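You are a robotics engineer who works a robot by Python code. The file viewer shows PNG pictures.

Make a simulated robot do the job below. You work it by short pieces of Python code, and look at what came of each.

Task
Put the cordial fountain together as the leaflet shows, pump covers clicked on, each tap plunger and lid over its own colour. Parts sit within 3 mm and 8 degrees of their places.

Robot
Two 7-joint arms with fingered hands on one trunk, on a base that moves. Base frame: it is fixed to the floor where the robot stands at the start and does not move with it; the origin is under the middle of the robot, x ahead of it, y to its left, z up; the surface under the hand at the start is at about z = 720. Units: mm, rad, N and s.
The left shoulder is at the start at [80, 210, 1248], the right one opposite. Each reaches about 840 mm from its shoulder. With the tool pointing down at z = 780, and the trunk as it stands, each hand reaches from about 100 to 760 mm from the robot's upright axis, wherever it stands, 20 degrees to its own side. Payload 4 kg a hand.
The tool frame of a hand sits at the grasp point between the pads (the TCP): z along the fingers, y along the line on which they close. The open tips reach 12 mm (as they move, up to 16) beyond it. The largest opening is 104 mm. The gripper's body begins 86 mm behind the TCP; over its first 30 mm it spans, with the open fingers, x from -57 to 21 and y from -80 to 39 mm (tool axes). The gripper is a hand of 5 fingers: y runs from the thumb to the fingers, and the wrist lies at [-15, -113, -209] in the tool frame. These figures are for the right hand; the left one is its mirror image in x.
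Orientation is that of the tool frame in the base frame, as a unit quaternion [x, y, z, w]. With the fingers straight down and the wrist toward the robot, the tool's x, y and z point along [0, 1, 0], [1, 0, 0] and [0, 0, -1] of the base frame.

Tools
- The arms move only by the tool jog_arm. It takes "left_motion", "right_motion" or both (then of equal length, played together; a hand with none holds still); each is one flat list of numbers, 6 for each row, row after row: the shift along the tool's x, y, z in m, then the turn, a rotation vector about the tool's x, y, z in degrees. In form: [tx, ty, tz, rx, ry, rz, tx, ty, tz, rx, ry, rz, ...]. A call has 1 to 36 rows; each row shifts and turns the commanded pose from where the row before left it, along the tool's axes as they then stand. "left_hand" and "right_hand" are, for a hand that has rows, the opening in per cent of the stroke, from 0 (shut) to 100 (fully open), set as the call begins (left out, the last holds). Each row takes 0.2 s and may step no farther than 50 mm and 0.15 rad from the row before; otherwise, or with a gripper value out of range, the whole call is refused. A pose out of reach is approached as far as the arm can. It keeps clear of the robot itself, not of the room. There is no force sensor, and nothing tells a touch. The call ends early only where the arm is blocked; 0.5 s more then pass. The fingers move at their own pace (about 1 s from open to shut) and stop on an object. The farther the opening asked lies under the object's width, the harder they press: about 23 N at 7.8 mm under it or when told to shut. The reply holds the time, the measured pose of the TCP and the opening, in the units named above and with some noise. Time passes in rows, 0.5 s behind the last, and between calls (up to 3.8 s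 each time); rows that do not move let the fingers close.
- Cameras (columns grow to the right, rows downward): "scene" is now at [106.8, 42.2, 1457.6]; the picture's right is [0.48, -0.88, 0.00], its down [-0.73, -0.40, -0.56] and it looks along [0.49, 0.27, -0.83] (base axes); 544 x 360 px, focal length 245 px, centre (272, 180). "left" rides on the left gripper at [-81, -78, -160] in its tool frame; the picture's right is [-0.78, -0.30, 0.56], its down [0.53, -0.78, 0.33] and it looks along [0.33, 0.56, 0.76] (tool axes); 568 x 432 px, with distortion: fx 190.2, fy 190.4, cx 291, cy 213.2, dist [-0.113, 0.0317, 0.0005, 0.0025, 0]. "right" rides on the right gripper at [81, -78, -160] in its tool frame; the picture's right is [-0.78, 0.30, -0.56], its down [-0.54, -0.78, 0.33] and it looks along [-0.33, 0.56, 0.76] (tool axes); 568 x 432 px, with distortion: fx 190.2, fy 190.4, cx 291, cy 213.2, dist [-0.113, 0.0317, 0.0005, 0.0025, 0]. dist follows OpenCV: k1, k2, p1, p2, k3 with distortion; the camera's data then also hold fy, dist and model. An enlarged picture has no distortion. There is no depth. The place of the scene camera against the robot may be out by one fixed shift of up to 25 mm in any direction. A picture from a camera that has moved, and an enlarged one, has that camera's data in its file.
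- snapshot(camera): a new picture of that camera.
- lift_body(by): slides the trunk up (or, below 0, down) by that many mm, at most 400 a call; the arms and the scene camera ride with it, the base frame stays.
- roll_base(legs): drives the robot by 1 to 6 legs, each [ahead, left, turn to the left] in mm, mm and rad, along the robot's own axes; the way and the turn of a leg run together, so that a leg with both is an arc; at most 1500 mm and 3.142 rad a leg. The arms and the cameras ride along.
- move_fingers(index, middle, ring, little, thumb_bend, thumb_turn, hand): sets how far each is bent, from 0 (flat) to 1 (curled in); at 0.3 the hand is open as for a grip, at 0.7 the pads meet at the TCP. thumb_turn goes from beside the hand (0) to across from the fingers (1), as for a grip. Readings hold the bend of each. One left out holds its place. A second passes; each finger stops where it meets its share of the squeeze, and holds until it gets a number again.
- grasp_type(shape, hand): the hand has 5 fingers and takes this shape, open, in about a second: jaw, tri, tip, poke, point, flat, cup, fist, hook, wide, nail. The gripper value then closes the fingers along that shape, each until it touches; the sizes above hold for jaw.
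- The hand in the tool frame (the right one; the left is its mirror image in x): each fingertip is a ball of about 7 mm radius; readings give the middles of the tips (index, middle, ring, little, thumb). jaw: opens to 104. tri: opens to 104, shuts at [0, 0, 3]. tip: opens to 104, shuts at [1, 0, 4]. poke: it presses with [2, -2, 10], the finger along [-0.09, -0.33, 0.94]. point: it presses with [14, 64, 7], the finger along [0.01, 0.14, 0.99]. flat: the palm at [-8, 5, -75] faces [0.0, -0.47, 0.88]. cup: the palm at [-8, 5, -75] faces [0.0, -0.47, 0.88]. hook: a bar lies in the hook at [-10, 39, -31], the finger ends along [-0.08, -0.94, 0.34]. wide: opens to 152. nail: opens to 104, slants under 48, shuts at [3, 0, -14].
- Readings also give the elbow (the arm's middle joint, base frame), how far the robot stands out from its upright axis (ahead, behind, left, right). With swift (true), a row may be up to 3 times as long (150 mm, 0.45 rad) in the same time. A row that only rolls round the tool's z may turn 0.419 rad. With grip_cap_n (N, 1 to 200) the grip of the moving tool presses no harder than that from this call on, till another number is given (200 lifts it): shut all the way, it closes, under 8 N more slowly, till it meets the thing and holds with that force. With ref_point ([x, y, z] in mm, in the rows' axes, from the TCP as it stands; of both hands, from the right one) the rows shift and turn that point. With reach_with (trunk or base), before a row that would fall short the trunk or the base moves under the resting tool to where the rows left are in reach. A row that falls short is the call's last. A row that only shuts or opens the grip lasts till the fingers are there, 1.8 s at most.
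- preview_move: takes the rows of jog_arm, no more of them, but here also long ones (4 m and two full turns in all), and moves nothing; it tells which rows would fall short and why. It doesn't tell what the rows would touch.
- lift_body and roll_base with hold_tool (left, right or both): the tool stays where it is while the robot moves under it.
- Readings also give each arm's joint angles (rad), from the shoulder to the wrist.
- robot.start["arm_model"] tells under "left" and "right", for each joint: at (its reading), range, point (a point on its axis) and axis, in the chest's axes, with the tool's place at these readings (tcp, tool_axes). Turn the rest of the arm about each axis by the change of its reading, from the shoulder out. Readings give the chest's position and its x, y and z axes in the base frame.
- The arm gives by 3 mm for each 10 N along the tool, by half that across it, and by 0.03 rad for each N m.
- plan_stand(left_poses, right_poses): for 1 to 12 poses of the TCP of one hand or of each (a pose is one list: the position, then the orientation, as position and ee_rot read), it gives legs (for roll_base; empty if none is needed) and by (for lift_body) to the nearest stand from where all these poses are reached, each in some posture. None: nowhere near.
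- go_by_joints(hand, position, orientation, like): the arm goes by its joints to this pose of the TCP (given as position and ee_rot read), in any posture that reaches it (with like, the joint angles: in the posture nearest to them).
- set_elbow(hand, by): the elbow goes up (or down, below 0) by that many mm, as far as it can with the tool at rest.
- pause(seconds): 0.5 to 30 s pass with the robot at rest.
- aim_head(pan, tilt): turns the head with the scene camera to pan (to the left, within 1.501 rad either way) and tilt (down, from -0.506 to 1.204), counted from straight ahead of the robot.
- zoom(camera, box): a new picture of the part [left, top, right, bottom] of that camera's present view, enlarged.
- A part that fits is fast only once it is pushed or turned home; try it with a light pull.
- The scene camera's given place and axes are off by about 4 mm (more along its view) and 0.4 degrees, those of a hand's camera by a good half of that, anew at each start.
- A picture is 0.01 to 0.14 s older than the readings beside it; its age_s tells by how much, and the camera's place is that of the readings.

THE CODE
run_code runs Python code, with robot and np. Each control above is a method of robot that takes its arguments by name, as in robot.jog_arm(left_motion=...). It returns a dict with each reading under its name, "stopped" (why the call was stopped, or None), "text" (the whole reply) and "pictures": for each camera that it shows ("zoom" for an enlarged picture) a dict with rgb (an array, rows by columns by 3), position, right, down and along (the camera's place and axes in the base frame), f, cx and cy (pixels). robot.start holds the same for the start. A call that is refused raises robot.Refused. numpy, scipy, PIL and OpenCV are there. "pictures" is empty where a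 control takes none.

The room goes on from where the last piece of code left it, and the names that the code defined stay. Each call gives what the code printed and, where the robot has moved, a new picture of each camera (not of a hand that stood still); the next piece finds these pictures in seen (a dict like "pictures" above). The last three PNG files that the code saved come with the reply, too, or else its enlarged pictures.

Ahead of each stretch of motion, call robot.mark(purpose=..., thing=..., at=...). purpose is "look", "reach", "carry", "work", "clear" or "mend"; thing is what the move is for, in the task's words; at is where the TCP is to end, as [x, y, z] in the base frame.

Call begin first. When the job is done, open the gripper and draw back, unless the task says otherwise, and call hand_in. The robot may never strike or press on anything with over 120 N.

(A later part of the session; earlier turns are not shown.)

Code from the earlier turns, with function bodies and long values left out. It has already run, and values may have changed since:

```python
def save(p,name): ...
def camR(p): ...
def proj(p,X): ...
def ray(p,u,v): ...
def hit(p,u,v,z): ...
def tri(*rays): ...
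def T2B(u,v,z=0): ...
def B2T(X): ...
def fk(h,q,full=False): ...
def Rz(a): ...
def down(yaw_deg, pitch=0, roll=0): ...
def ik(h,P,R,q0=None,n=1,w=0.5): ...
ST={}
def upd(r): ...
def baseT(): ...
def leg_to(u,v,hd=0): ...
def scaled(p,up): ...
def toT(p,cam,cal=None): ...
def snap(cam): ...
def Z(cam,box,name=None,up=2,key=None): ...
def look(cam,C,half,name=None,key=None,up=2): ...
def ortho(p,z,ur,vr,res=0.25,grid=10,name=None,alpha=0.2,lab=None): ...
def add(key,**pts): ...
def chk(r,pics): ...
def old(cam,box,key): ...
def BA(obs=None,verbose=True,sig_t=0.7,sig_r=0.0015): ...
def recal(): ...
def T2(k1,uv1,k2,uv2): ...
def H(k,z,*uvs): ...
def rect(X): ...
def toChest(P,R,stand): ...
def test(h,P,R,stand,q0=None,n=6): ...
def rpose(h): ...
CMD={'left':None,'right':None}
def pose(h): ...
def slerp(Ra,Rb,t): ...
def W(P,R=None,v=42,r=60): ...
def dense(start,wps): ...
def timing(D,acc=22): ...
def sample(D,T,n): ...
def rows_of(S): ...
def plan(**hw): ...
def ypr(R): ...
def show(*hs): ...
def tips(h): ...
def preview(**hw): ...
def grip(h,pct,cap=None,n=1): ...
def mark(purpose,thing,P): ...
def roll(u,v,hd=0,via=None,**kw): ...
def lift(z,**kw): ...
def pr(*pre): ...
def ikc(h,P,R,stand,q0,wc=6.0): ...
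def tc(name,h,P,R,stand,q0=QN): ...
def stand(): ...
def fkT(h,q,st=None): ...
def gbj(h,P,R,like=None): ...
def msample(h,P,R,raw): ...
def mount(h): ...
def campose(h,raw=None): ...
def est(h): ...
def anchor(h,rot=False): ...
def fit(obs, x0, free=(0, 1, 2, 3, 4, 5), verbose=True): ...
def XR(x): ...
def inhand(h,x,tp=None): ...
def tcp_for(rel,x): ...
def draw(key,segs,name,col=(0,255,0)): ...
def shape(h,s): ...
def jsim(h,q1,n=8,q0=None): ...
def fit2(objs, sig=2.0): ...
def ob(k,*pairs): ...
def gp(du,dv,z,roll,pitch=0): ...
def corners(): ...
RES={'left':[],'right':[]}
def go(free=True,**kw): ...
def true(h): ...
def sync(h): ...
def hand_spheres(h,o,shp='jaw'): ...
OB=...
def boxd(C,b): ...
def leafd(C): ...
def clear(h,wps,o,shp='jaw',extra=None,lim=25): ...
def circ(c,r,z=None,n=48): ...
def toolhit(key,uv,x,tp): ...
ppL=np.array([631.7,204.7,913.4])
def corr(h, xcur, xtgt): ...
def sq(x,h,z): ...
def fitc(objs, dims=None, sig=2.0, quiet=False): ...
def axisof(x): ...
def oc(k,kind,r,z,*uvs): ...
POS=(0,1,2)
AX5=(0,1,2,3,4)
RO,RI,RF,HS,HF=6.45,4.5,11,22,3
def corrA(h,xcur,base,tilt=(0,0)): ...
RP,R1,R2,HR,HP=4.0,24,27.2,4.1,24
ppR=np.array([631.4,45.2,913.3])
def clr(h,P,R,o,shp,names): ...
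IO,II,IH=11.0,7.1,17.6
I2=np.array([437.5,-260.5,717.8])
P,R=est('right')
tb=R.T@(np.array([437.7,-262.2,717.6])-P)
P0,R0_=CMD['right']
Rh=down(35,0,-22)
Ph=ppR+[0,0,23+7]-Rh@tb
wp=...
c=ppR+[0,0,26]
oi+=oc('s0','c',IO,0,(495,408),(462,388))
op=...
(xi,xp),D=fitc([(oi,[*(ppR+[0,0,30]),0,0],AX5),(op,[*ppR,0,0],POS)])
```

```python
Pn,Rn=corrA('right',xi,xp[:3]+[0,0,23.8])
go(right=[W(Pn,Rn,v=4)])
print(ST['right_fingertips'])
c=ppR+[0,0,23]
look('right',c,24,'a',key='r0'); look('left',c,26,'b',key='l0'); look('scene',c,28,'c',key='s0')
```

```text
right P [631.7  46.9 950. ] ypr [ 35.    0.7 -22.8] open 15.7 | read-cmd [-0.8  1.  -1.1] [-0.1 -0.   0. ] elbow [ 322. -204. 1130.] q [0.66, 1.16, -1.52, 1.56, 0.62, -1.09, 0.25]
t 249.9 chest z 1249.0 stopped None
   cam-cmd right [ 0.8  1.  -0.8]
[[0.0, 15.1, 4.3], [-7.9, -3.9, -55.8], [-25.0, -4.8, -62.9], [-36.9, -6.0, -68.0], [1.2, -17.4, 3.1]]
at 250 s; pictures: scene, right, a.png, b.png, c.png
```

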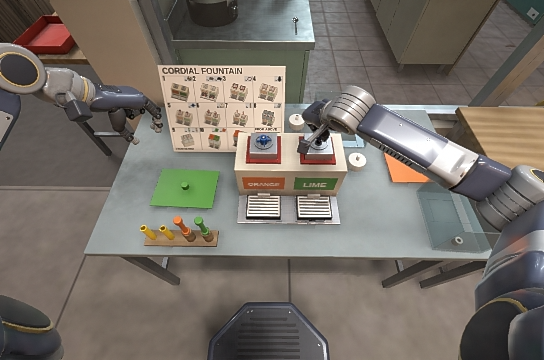

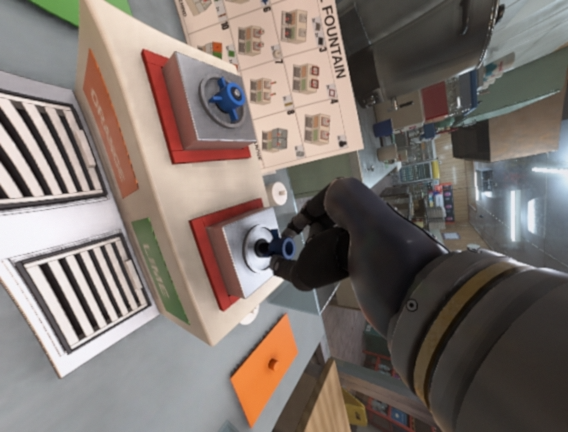

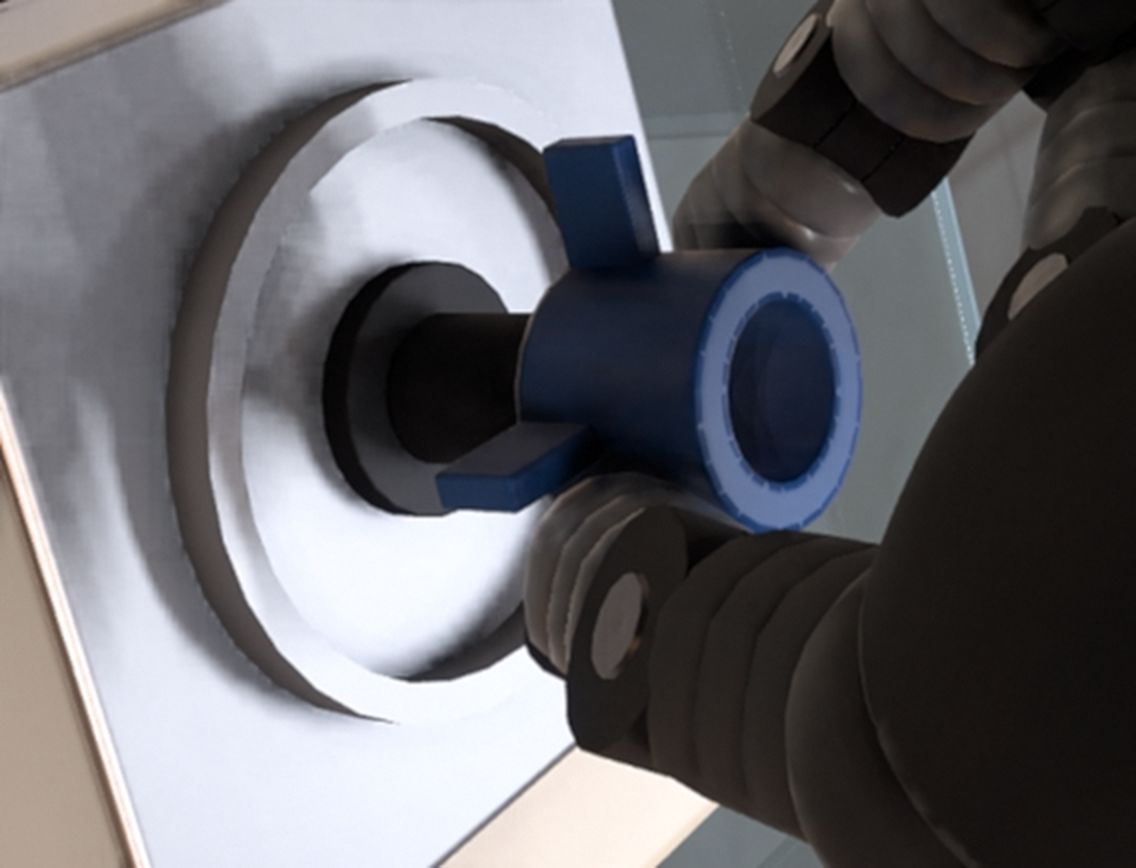

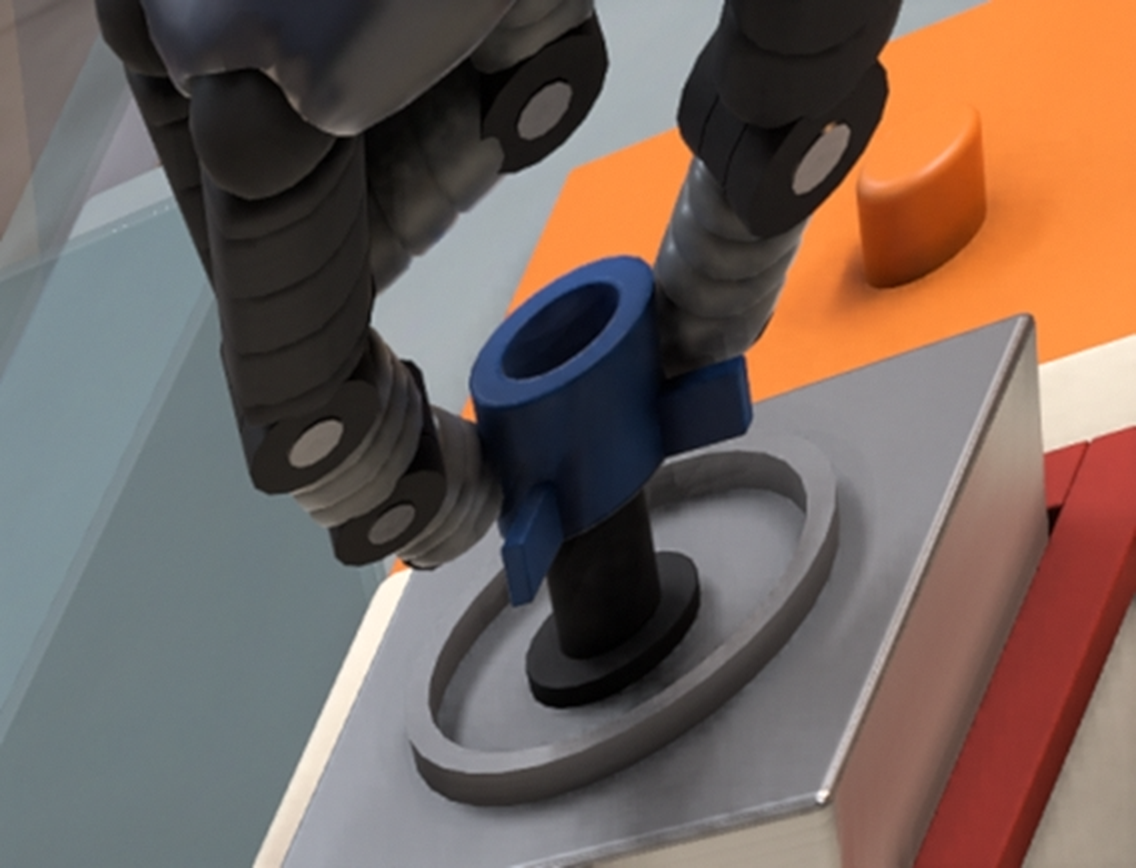

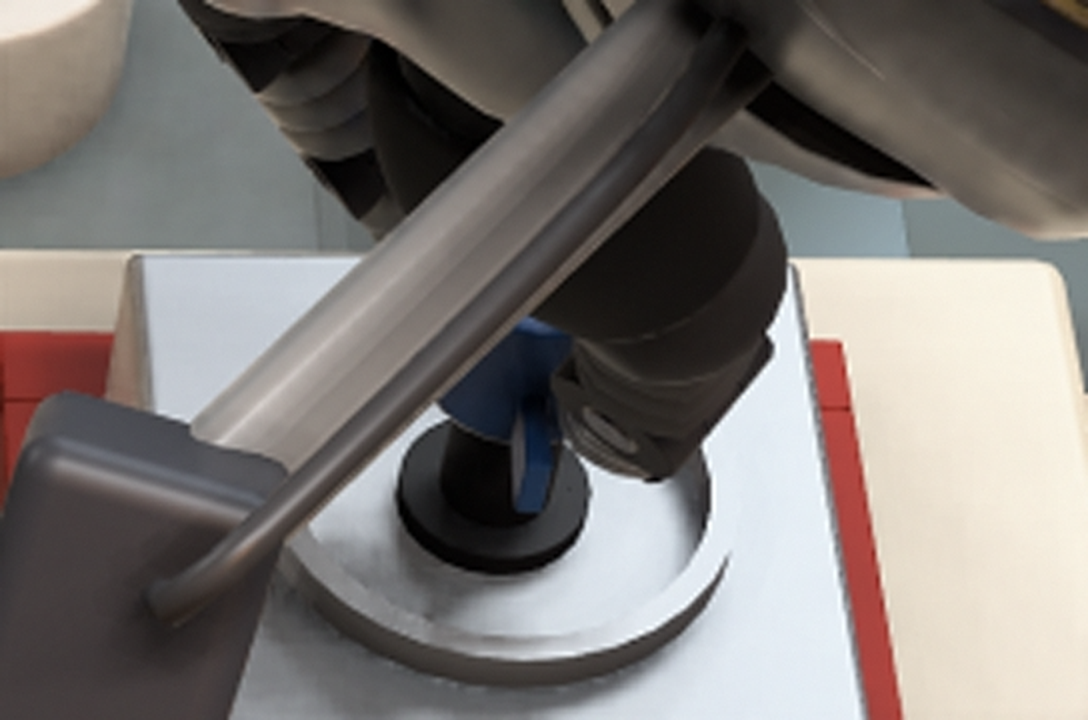

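```python
oi=oc('r0','c',IO,IH,(694,395),(781,247),(862,388),(772,532))+oc('r0','c',II,IH,(729,392),(785,298),(835,388),(780,483))+oc('r0','c',IO,0,(519,385),(538,305))+oc('r0','s',IO,0,(700,251))
oi+=oc('l0','c',IO,IH,(470,382),(622,256),(654,283),(500,406),(540,291))+oc('l0','c',II,IH,(501,362),(600,282),(620,298),(520,379))+oc('l0','c',IO,0,(600,524),(650,477))+oc('l0','s',IO,0,(658,350))
oi+=oc('s0','c',IO,0,(490,441),(450,419))
osl=oc('r0','c',RF,HF,(345,385),(435,261),(425,516))+oc('r0','c',RF,0,(322,390))+oc('r0','c',RO,HF,(386,385))+oc('r0','s',RO,0,(480,313),(450,463))
osl+=oc('l0','s',RO,0,(552,600),(652,530))+oc('l0','c',RF,HF,(526,665),(670,551),(698,578),(562,690))+oc('l0','c',RF,0,(562,707),(700,598))+oc('l0','c',RO,HF,(585,658))
osl+=oc('s0','s',RO,0,(445,455))+oc('s0','c',RF,HF,(397,488),(590,490),(493,558))+oc('s0','c',RF,0,(493,575))+oc('s0','c',RO,HF,(490,525))
op=oc('r0','c',R1,HR,(430,117),(425,682),(243,410))+oc('r0','c',R2,HR,(207,410),(420,78),(410,724))+oc('r0','c',R2,0,(166,410))+oc('l0','c',R1,HR,(429,700),(750,450),(806,500))+oc('l0','c',R2,0,(490,806),(839,535))+oc('s0','c',R2,HR,(515,661))+oc('s0','c',R2,0,(510,686))+oc('s0','c',R1,HR,(711,495))
(xi,xsl,xp),D=fitc([(oi,[*(ppR+[0,0,23]),0,0],AX5),(osl,[*ppR,0,0],POS),(op,[*ppR,0,0],POS)])
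print(xi[:3]-xsl[:3],xi[:3]-xp[:3])
```

```text
fit [631.3  45.6 936.   -0.2  -0.5]
fit [631.7  44.8 913.2   0.    0. ]
fit [631.4  44.4 913.7   0.    0. ]
dims {} res [1, 0, 0, 3, 2, 0, 0, 0, 0, 0, 3, 2, 0, 0, 1, 0, 1, 1, 0, 1, 3, 1, 5, 2, 0, 2, 1, 1, 0, 0, 1, 1, 1, 1, 1, 1, 0, 2, 2, 2, 1, 2, 2, 0, 0, 1, 3, 1, 1, 5, 1, 2, 2, 5, 1, 2, 2, 3, 1, 1, 1, 0] shifts {'r0': [-1.3, 0.5, -0.8], 'l0': [1.3, 0.2, 0.5], 's0': [-0.0, -0.7, 0.4]}
[-0.3  0.8 22.7] [-0.1  1.2 22.3]
at 250 s; pictures: none, as the robot has not moved
```

```python
b=xsl[:3]*0.7+xp[:3]*0.3
P1,R1_=corrA('right',xi,b+[0,0,22.4]); P2,_=corrA('right',xi,b+[0,0,18]); P3,_=corrA('right',xi,b+[0,0,3.8])
go(right=[W(P1,R1_,v=1.2,r=0.2),W(P2,R1_,v=3,r=1),W(P3,R1_,v=6)],free=False)
print(ST['right_fingertips'])
c=ppR+[0,0,12]
look('right',c,28,'a',key='r0'); look('left',c,30,'b',key='l0')
```

```text
5 rows: every row is in reach
right P [633.   45.8 931.1] ypr [ 35.1   1.1 -23.1] open 15.7 | read-cmd [ 0.2  0.7 -1.2] [-0.2 -0.1  0.2] elbow [ 319. -203. 1116.] q [0.66, 1.13, -1.54, 1.54, 0.58, -1.07, 0.25]
t 251.2 chest z 1249.0 stopped None
   cam-cmd right [ 0.8  0.3 -2. ]
[[0.0, 15.1, 4.3], [-7.9, -3.9, -55.8], [-25.0, -4.8, -62.9], [-36.9, -6.0, -68.0], [1.2, -17.4, 3.1]]
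at 251 s; pictures: scene, right, a.png, b.png
```

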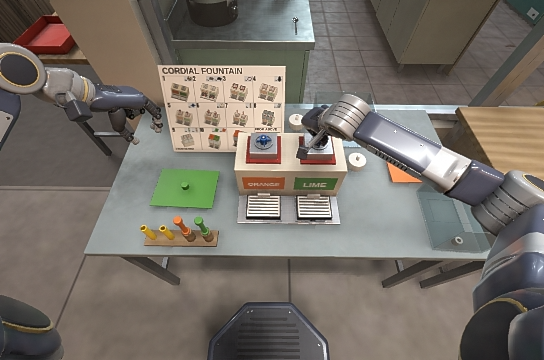

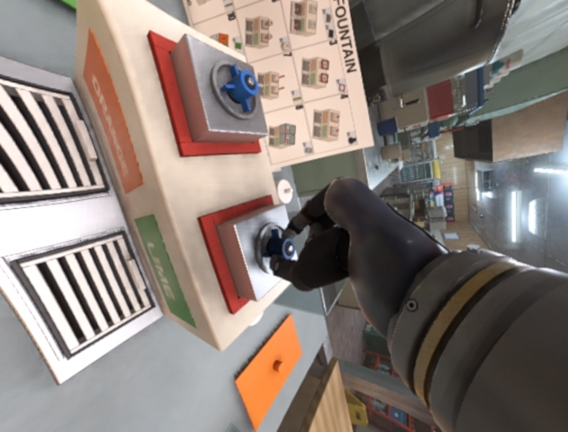

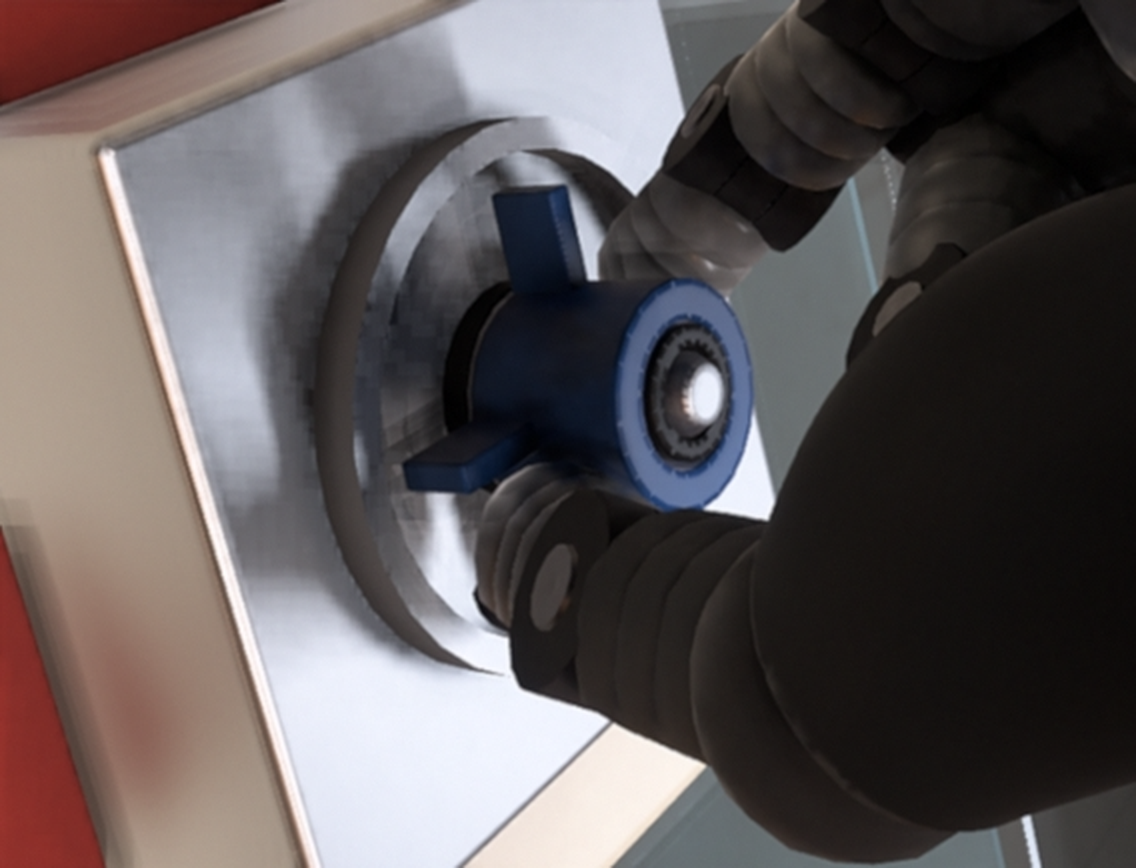

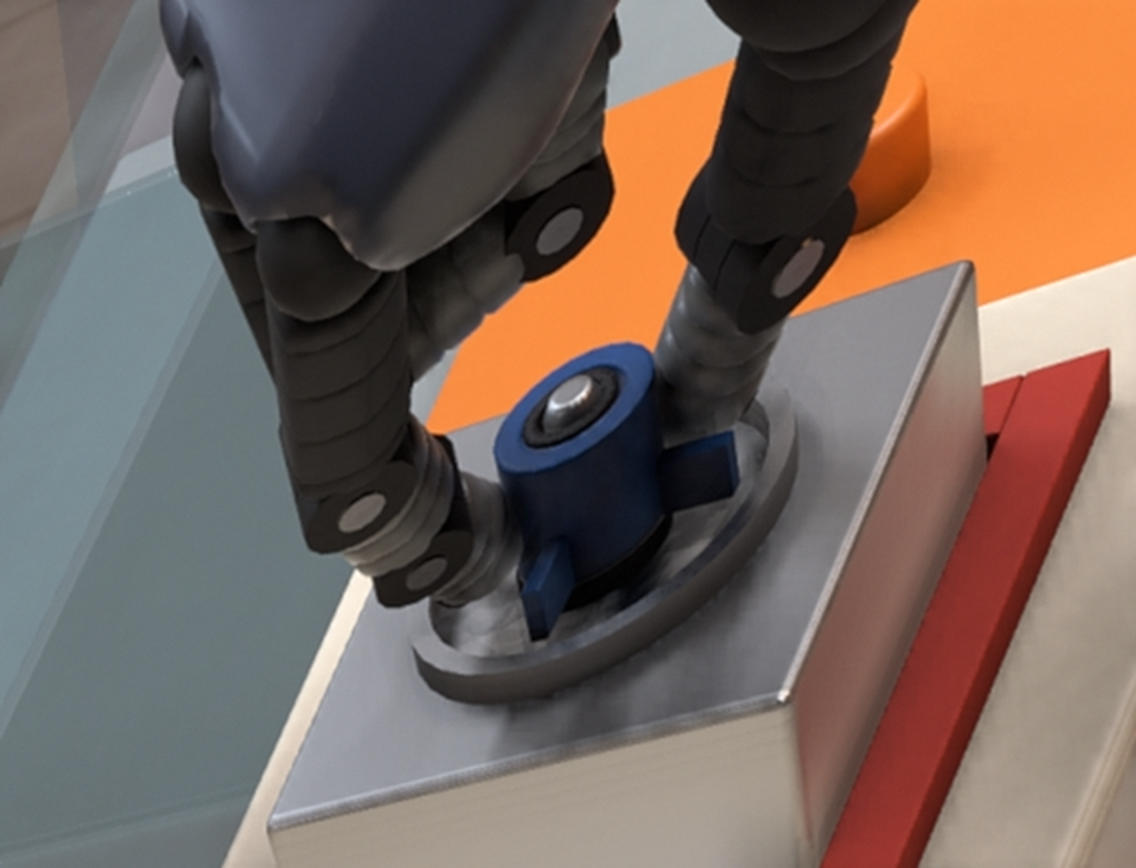

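```python
C2=np.array([697,-130,719.]); C1=np.array([901,79,719.])
look('scene',C2+[0,0,25],50,'a',key='s1'); look('scene',C1+[0,0,25],50,'b',key='s2'); look('right',C1+[0,0,25],50,'c',key='r2')
```

```text
at 251 s; pictures: a.png, b.png, c.png
```

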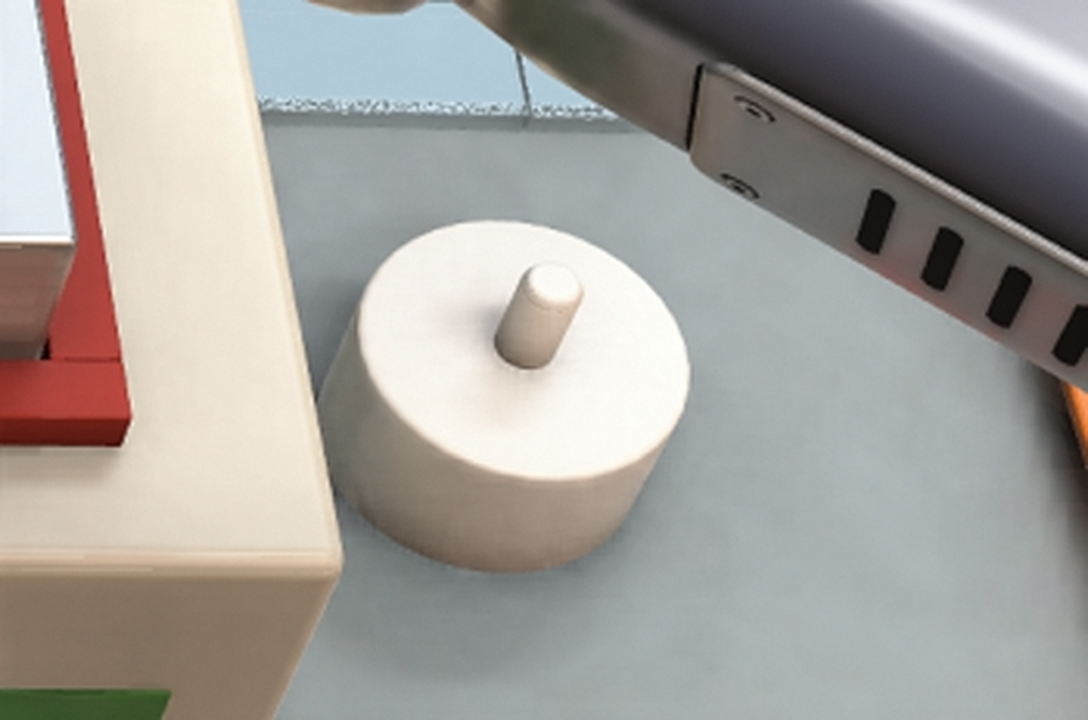

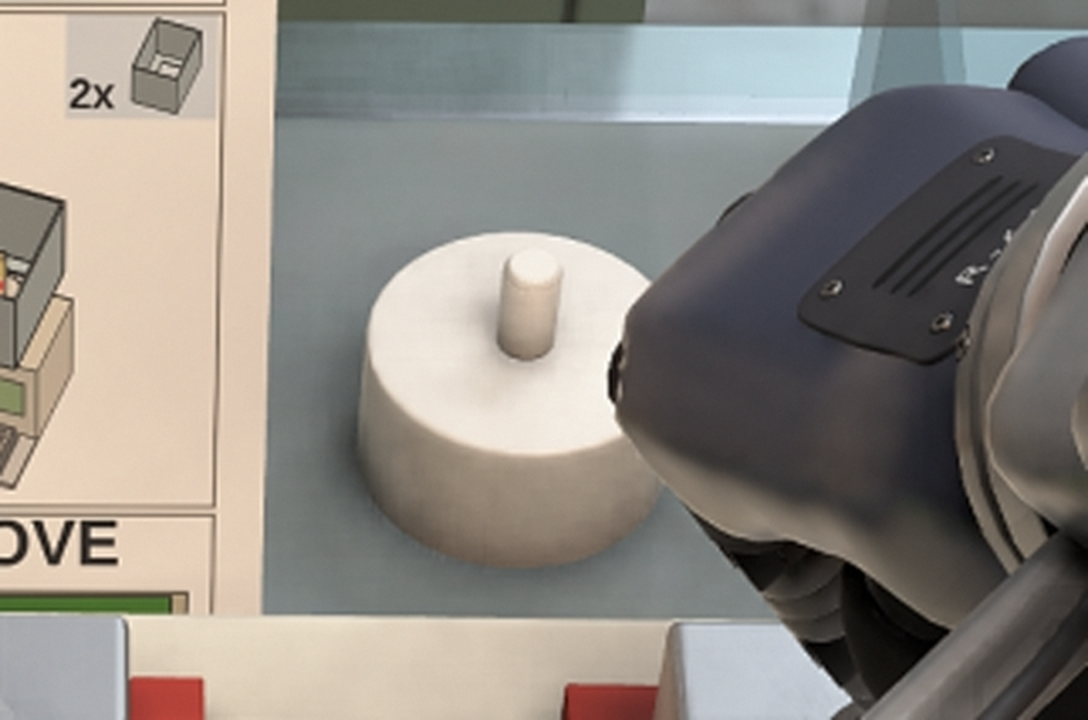

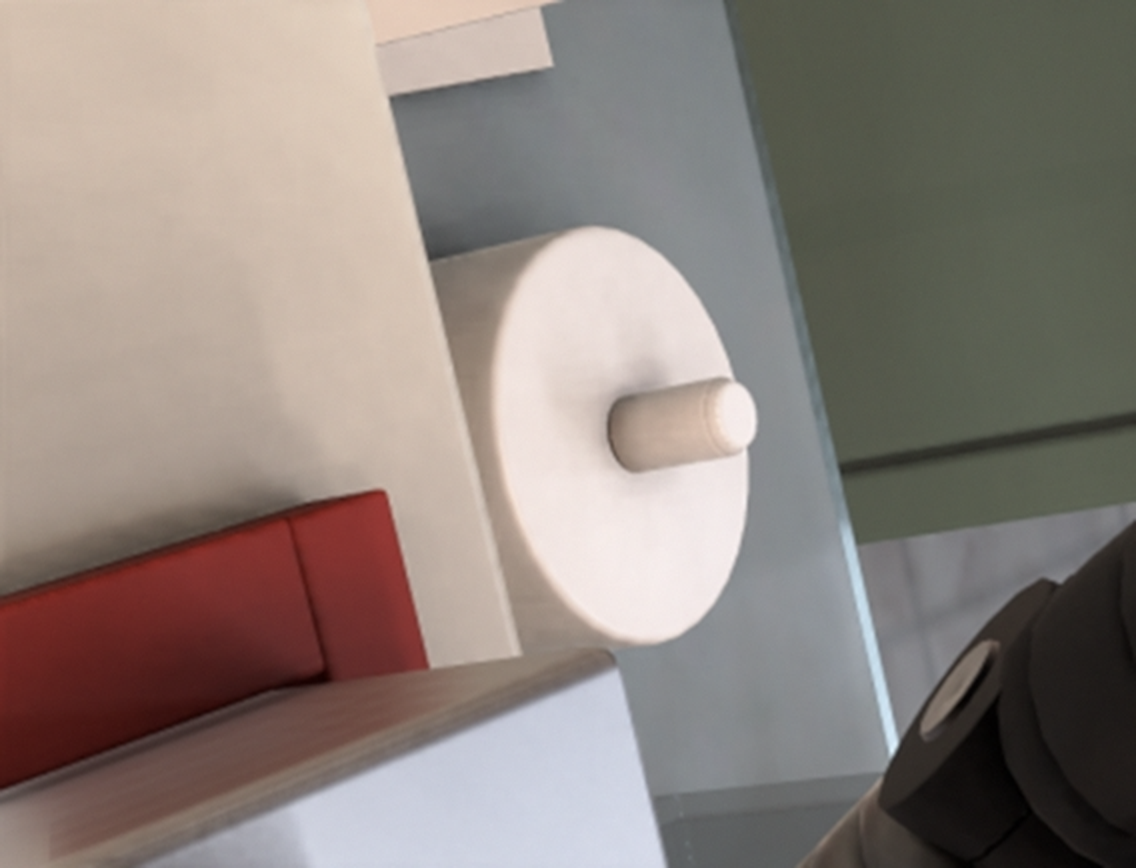

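```python
look('left',(815,395,835),55,'a',key='lf6'); look('right',(815,290,835),55,'b',key='lf7'); look('left',C1+[0,0,25],60,'c',key='l2')
```

```text
at 251 s; pictures: a.png, b.png, c.png
```

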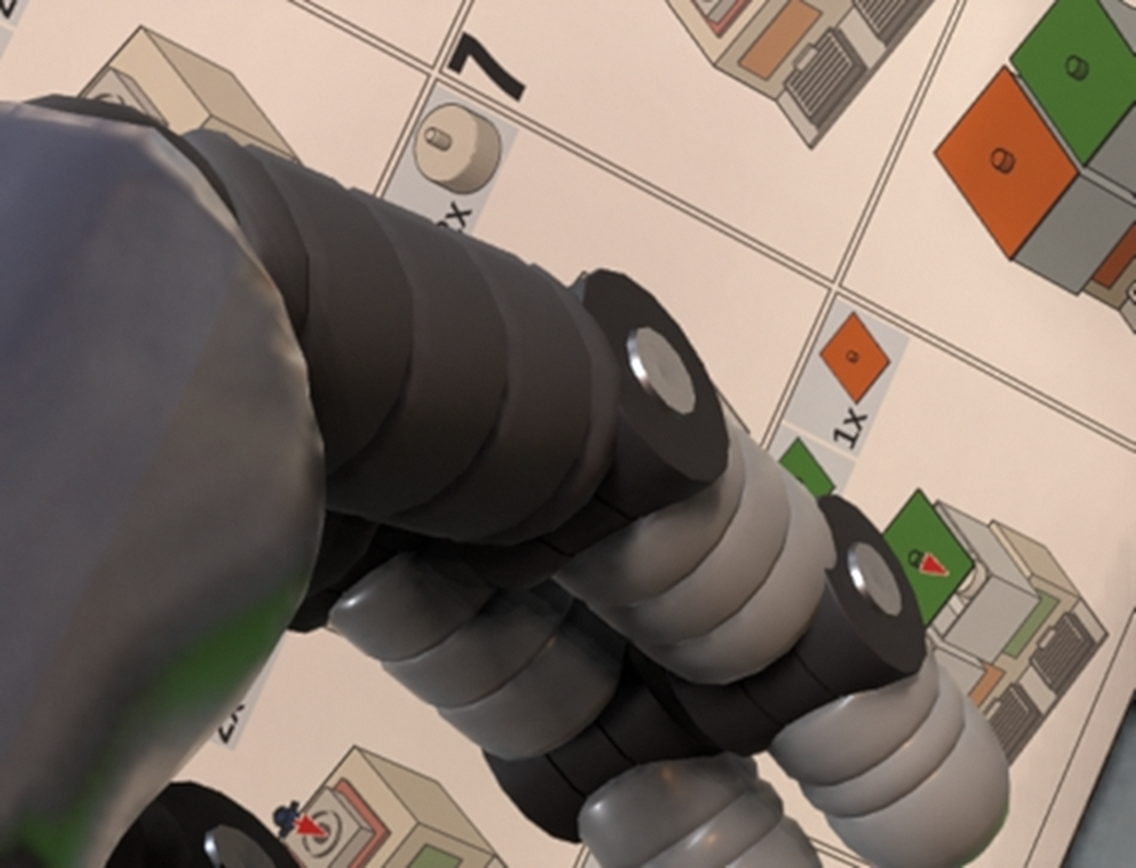

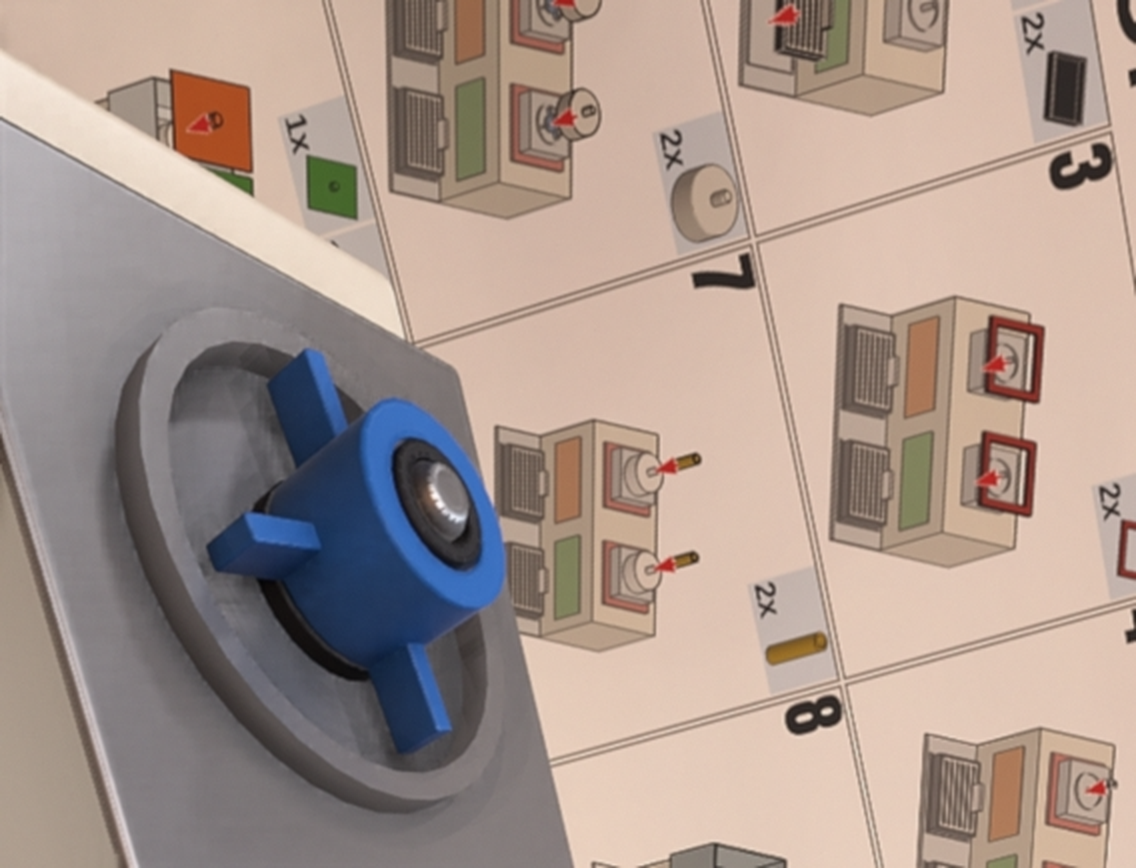

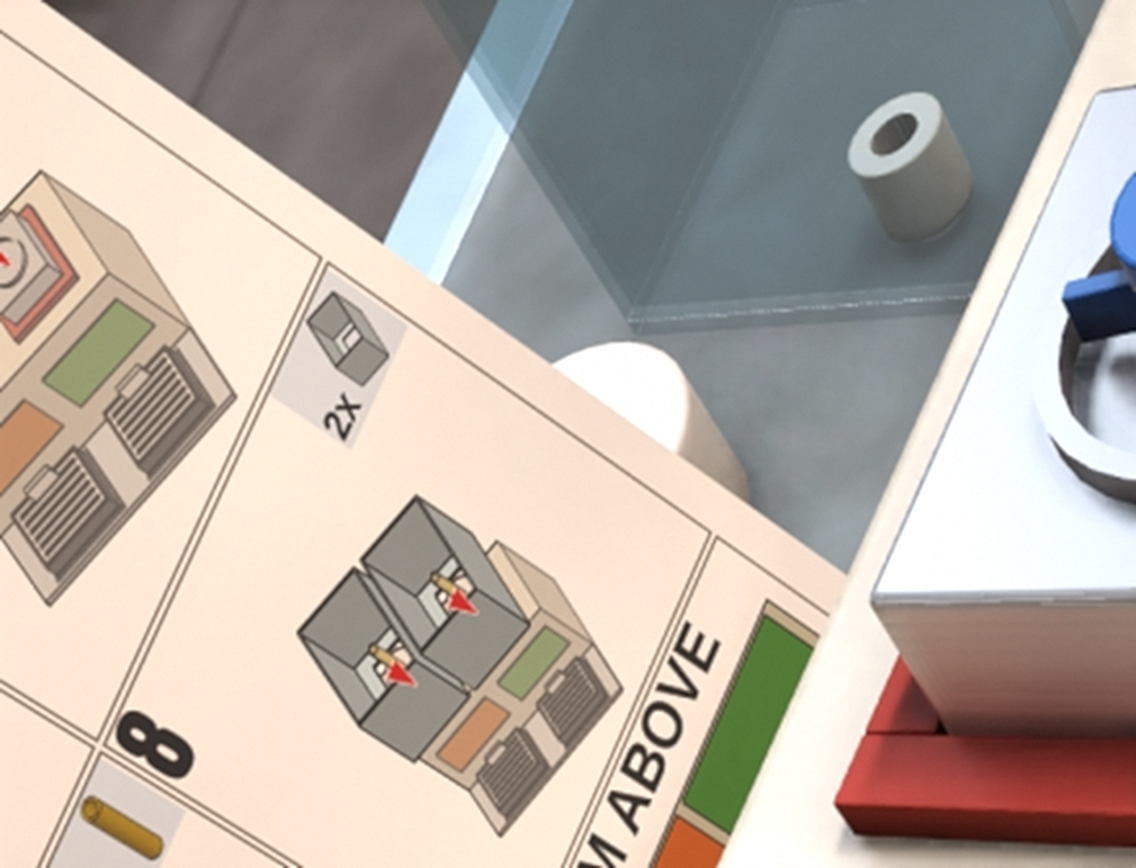

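```python
o1=oc('s2','c','rc','hc',(367,340),(530,232),(520,454),(610,432))+oc('s2','c','rc',0,(525,569),(400,525),(630,535))+oc('s2','c','rn','hc',(527,361))+oc('s2','s','rn',0,(500,310),(558,310))+oc('s2','p',0,'hn',(534,266))
o1+=oc('r2','c','rc','hc',(492,400),(598,226),(749,490),(645,645))+oc('r2','s','rc',0,(480,251))+oc('r2','c','rn','hc',(608,432))+oc('r2','s','rn',0,(680,385),(690,464))+oc('r2','p',0,'hn',(738,416))
o1+=oc('l2','c','rc','hc',(630,342),(692,405))+oc('l2','s','rc',0,(715,420))+oc('l2','c','rc',0,(750,490))
o2=oc('s1','c','rc','hc',(357,325),(500,220),(690,375),(555,479))+oc('s1','c','rc',0,(505,573),(400,545),(600,540))+oc('s1','c','rn','hc',(527,368))+oc('s1','p',0,'hn',(553,283))
(xc1,xc2),CD=fitc([(o1,[*C1,0,0],POS),(o2,[*C2,0,0],(0,1))],dict(rc=30,hc=32,rn=5.5,hn=50))
```

```text
fit [900.3  79.1 718.9   0.    0. ]
fit [ 696.6 -129.4  719.     0.     0. ]
dims {'rc': 31.6, 'hc': 31.8, 'rn': 5.7, 'hn': 51.7} res [1, 1, 1, 6, 2, 3, 2, 1, 0, 0, 1, 3, 0, 0, 0, 0, 2, 2, 0, 1, 0, 1, 0, 2, 1, 1, 2, 1, 0, 0, 2, 1, 1] shifts {'s2': [-0.7, -0.5, -0.1], 'r2': [0.3, 1.2, -1.1], 'l2': [0.5, -0.7, 1.3], 's1': [-0.0, 0.0, -0.1]}
at 251 s; pictures: none, as the robot has not moved
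```

```python
C1=np.array([900.3,79.1,719.]); C2=np.array([696.6,-129.4,719.])
def hand_spheres(h,o,shp='jaw'):
    S=[]; y=o/2+7
    fx=[(6,3),(-11,4),(-28,0),(-43,-17)]
    for i,(x,z) in enumerate(fx):
        if (shp in('tip','nail') and i>0) or (shp=='tri' and i>1): S+=[((x,30,-42),10),((x,3,-40),9)]
        else:
            x2={'tip':1,'nail':1,'tri':(9,-9)[min(i,1)]}.get(shp,x)
            S+=[((x2,y,z),7.5),((x2,max(y+5,22),z-15),9),((x*1.05 if shp!='tri' else x2*1.3,max(y+6,40),z-38),10)]
    for x in(12,-8,-28,-47): S.append(((x,30,-75),11))
    for x in(5,-40):
        for yy,z in[(15,-95),(-20,-115),(-50,-130)]: S.append(((x,yy,z),18))
    S+=[((0,-y,2),7.5),((0,-y-8,-22),11),((0,-0.5*y-32,-55),17),((0,-52,-90),23),((-15,-72,-152),42),((-15,-113,-209),50),((86,-86,-171),26),((35,-98,-190),16)]
    C=np.array([s[0] for s in S],float); r=np.array([s[1] for s in S],float)
    if h=='left': C[:,0]*=-1
    return C,r
OB['B1']=((780,-186,720),(927,18.5,871))
def clr2(h,P,R,o,shp,names):
    C,r=hand_spheres(h,o,shp); X=C@R.T+P; out={}
    for n in names:
        d=(leafd(X) if n=='leaflet' else boxd(X,OB[n]))-r; out[n]=(int(d.min()),C[d.argmin()].round().astype(int).tolist())
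    return out
for h in ('left','right'):
    res=[]
    for yw in range(-20,21,5):
        for pi in (-8,-4,0):
            for ro in range(-12,13,3):
                c=clr2(h,C1+[0,0,24],down(yw,pi,ro),78,'tri',['B1','leaflet','body']); res.append((min(v[0] for v in c.values()),yw,pi,ro,c))
    res.sort(key=lambda a:-a[0])
    for a in res[:6]: print(h,a)
    print([a for a in res if a[2]==0 and a[3]==0][:2])
for yw in (0,10,20,30): print(yw,clr2('right',C2+[0,0,24],down(yw),80,'tri',['B1','body','B2','platR']))
```

```text
left (14, 20, -4, -3, {'B1': (14, [15, -72, -152]), 'leaflet': (15, [40, -50, -130]), 'body': (40, [15, -113, -209])})
left (13, 15, 0, 0, {'B1': (17, [-86, -86, -171]), 'leaflet': (13, [40, -50, -130]), 'body': (58, [15, -113, -209])})
left (13, 20, 0, 0, {'B1': (13, [15, -72, -152]), 'leaflet': (18, [40, -50, -130]), 'body': (59, [15, -113, -209])})
left (12, 10, 0, 3, {'B1': (12, [-86, -86, -171]), 'leaflet': (15, [40, -50, -130]), 'body': (59, [15, -113, -209])})
left (12, 15, 0, 3, {'B1': (12, [-86, -86, -171]), 'leaflet': (20, [40, -50, -130]), 'body': (60, [15, -113, -209])})
left (12, 20, 0, -3, {'B1': (19, [15, -72, -152]), 'leaflet': (12, [40, -50, -130]), 'body': (56, [15, -113, -209])})
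[(13, 15, 0, 0, {'B1': (17, [-86, -86, -171]), 'leaflet': (13, [40, -50, -130]), 'body': (58, [15, -113, -209])}), (13, 20, 0, 0, {'B1': (13, [15, -72, -152]), 'leaflet': (18, [40, -50, -130]), 'body': (59, [15, -113, -209])})]
right (18, 15, 0, -12, {'B1': (18, [-40, -50, -130]), 'leaflet': (20, [-15, -72, -152]), 'body': (54, [86, -86, -171])})
right (17, 10, -8, -12, {'B1': (17, [-43, 3, -40]), 'leaflet': (19, [5, -50, -130]), 'body': (23, [-15, -113, -209])})
right (17, 10, -4, -12, {'B1': (18, [-43, 3, -40]), 'leaflet': (17, [5, -50, -130]), 'body': (39, [-15, -113, -209])})
right (15, 5, -8, -9, {'B1': (15, [-43, 3, -40]), 'leaflet': (19, [5, -50, -130]), 'body': (25, [-15, -113, -209])})
right (15, 5, -4, -9, {'B1': (15, [-43, 3, -40]), 'leaflet': (18, [-15, -72, -152]), 'body': (41, [-15, -113, -209])})
right (15, 10, 0, -9, {'B1': (15, [-40, -50, -130]), 'leaflet': (21, [-15, -72, -152]), 'body': (57, [-15, -113, -209])})
[(2, 0, 0, 0, {'B1': (2, [-40, 15, -95]), 'leaflet': (14, [86, -86, -171]), 'body': (58, [-15, -113, -209])}), (0, -5, 0, 0, {'B1': (0, [-47, 30, -75]), 'leaflet': (7, [86, -86, -171]), 'body': (57, [-15, -113, -209])})]
0 {'B1': (20, [12, 53, -35]), 'body': (9, [86, -86, -171]), 'B2': (130, [-15, -72, -152]), 'platR': (22, [86, -86, -171])}
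10 {'B1': (19, [-12, 53, -34]), 'body': (14, [86, -86, -171]), 'B2': (117, [-15, -113, -209]), 'platR': (38, [86, -86, -171])}
20 {'B1': (19, [-12, 53, -34]), 'body': (25, [86, -86, -171]), 'B2': (101, [-15, -113, -209]), 'platR': (57, [86, -86, -171])}
30 {'B1': (21, [-12, 53, -34]), 'body': (41, [86, -86, -171]), 'B2': (89, [-15, -113, -209]), 'platR': (77, [86, -86, -171])}
at 251 s; pictures: none, as the robot has not moved
```

```python
RC1=down(15,-2,-12); PC1=C1+[0,0,20.5]-RC1@[0,0,3.5]
print(PC1, PC1+RC1@[-15,-113,-209])
for st in [(230,100,0,1248),(240,130,0,1248),(220,130,0,1200),(200,150,0,1170)]:
    print(st)
    tc(' C1','right',PC1,RC1,st); tc(' C2','right',C2+[0,0,24],down(25),st)
    tc(' L','right',ppL+[0,0,40],down(50),st); tc(' R','right',ppR+[0,0,40],down(55,-2,-12),st)
tc(' C2 now','right',C2+[0,0,24],down(12,0,4),stand()); print({k:v for k,v in ST.items() if 'out' in k or 'stand' in k})
```

```text
[900.   79.8 742.9] [776.5  76.5 946.4]
(230, 100, 0, 1248)
 C1 err 0.4 [-0.37, 0.87, -0.08, 0.33, -0.4, -0.58, 0.38] margin 0.29 elbow [ 511.  -35. 1038.]
 C2 err 0.0 [0.5, 0.07, -0.24, 1.45, 0.47, -1.05, -0.82] margin 0.96 elbow [ 309. -116.  946.]
 L err 0.0 [0.22, 1.09, -1.49, 1.76, 0.73, -1.2, 0.65] margin 0.80 elbow [ 563. -187. 1106.]
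 R err 0.1 [0.88, 0.96, -1.67, 2.12, 0.65, -1.19, 0.21] margin 0.44 elbow [ 452. -313. 1076.]
(240, 130, 0, 1248)
 C1 err 0.1 [-0.29, 0.75, -0.15, 0.53, -0.29, -0.64, 0.27] margin 0.49 elbow [ 503.  -30. 1014.]
 C2 err 0.0 [0.53, 0.07, -0.16, 1.45, 0.52, -1.1, -0.94] margin 0.91 elbow [319. -84. 946.]
 L err 0.0 [0.34, 1.08, -1.54, 1.86, 0.73, -1.21, 0.65] margin 0.70 elbow [ 561. -187. 1104.]
 R err 0.1 [1.04, 0.99, -1.73, 2.18, 0.7, -1.14, 0.14] margin 0.38 elbow [ 431. -308. 1085.]
(220, 130, 0, 1200)
 C1 err 0.1 [-0.39, 0.81, 0.22, 0.59, -0.42, -0.72, 0.07] margin 0.56 elbow [487.   1. 979.]
 C2 err 0.0 [0.67, 0.16, -0.37, 1.53, 0.5, -1.21, -0.8] margin 0.80 elbow [ 317. -104.  899.]
 L err 0.0 [0.31, 1.26, -1.47, 1.84, 0.92, -1.21, 0.65] margin 0.73 elbow [ 564. -187. 1106.]
 R err 0.1 [0.93, 1.19, -1.56, 2.16, 0.91, -1.16, 0.21] margin 0.41 elbow [ 450. -316. 1088.]
(200, 150, 0, 1170)
 C1 err 0.1 [-0.18, 0.87, -0.29, 0.6, -0.08, -0.8, 0.15] margin 0.56 elbow [494. -28. 961.]
 C2 err 0.0 [0.82, 0.29, -0.55, 1.51, 0.57, -1.27, -0.73] margin 0.74 elbow [ 319. -118.  876.]
 L err 0.0 [0.37, 1.34, -1.41, 1.82, 1.05, -1.22, 0.56] margin 0.75 elbow [ 543. -184. 1097.]
 R err 0.1 [0.95, 1.28, -1.45, 2.11, 1.09, -1.17, 0.11] margin 0.46 elbow [ 428. -306. 1079.]
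 C2 now err 0.3 [0.4, 0.85, -0.3, 0.38, 0.76, -0.72, -0.77] margin 0.34 elbow [ 313. -107. 1036.]
{'stands out': [629.0, 270.0, 543.0, 465.0], "right joints allow a turn about the tool's z of": [2.967, -2.269], "left joints allow a turn about the tool's z of": [2.443, -3.316]}
at 251 s; pictures: none, as the robot has not moved
```

```python
mark('clear','second impeller',CMD['right'][0]+[0,0,50])
grip('right',36,cap=200,n=1)
P0,R0_=CMD['right']
bu,bv,_=baseT(); d=np.array([243-bu,92-bv,0])
Pr=np.array([690,-130,975.])-d; Pl=np.array([655,430,1040.])-d
tc('l','left',Pl,down(-62),stand(),ST['left_joint angles']); tc('r','right',Pr,down(25),stand(),ST['right_joint angles'])
wr=[W(P0+[0,0,50],None,v=22,r=30),W(Pr,down(25),v=42)]
clear('right',wr,38,'tip')
go(right=wr,left=[W(Pl,down(-62),v=20)])
mark('reach','pump cover',C2+[0,0,24])
roll(243,92,0)
shape('right','tri'); show()
look('right',C2+[0,0,25],50,'a',key='r0'); look('left',ppR+[0,0,12],40,'b',key='l0'); look('scene',C2+[0,0,25],60,'c',key='s0')
```

```text
right P [631.5  44.  931.7] ypr [ 35.    1.1 -23.1] open 38.4 | read-cmd [-1.3 -1.1 -0.6] [-0.2 -0.1  0. ] elbow [ 321. -203. 1118.] q [0.66, 1.13, -1.54, 1.54, 0.58, -1.07, 0.25]
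t 252.9 chest z 1250.1 stopped None
[[-0.4, 23.6, 3.5], [-9.3, -4.0, -47.9], [-25.1, -6.1, -55.8], [-36.0, -7.5, -62.0], [0.0, -27.2, 2.7]]
l err 0.1 [1.47, 1.28, -1.29, 1.66, 1.81, -1.48, -0.92] margin 0.40 elbow [ 130.  686. 1157.]
r err 0.1 [1.3, 1.1, -1.54, 2.01, 1.01, -1.16, 0.22] margin 0.56 elbow [ 169. -282. 1111.]
  near platR 8 at [633.0, 45.0, 932.0] part [1.0, 26.0, 3.0]
  near pinR 11 at [633.0, 45.0, 934.0] part [0.0, -26.0, 2.0]
8 rows: every row is in reach
left P [ 453.   529.9 1039. ] ypr [-62.1  -0.2   0.1] open 36.7 | read-cmd [ 1.4  0.8 -1. ] [-0.1 -0.1 -0.1] elbow [ 143.  671. 1118.] q [1.42, 1.15, -1.16, 1.66, 1.69, -1.61, -0.91]
right P [485.6 -30.8 976.6] ypr [25.3 -0.  -0.1] open 38.3 | read-cmd [-1.   0.1  1.6] [-0.1 -0.1  0.3] elbow [ 164. -275. 1094.] q [1.32, 1.03, -1.5, 2.02, 0.99, -1.21, 0.18]
t 255.6 chest z 1248.6 stopped None
   cam-cmd left [ 2.3  0.6 -1.4]
   cam-cmd right [ 0.4 -1.7  1.7]
base [239.   93.4   0. ] None
tri 96.3 [[8.3, 57.3, 2.6], [-8.7, 53.8, 6.1], [-25.5, -6.8, -55.7], [-36.0, -7.5, -62.0], [-0.2, -58.8, 1.7]]
left P [ 648.7  436.8 1037.1] ypr [-61.6  -0.1   0.1] open 36.7 elbow [ 340.  572. 1118.] q [1.42, 1.15, -1.16, 1.66, 1.69, -1.61, -0.91]
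right P [ 686.7 -127.6  976.1] ypr [25.7 -0.1 -0.1] open 96.3 elbow [ 371. -370. 1093.] q [1.32, 1.03, -1.5, 2.02, 0.98, -1.21, 0.18]
t 258.8 chest z 1250.1 stopped None
at 259 s; pictures: scene, right, left, a.png, b.png, c.png
```

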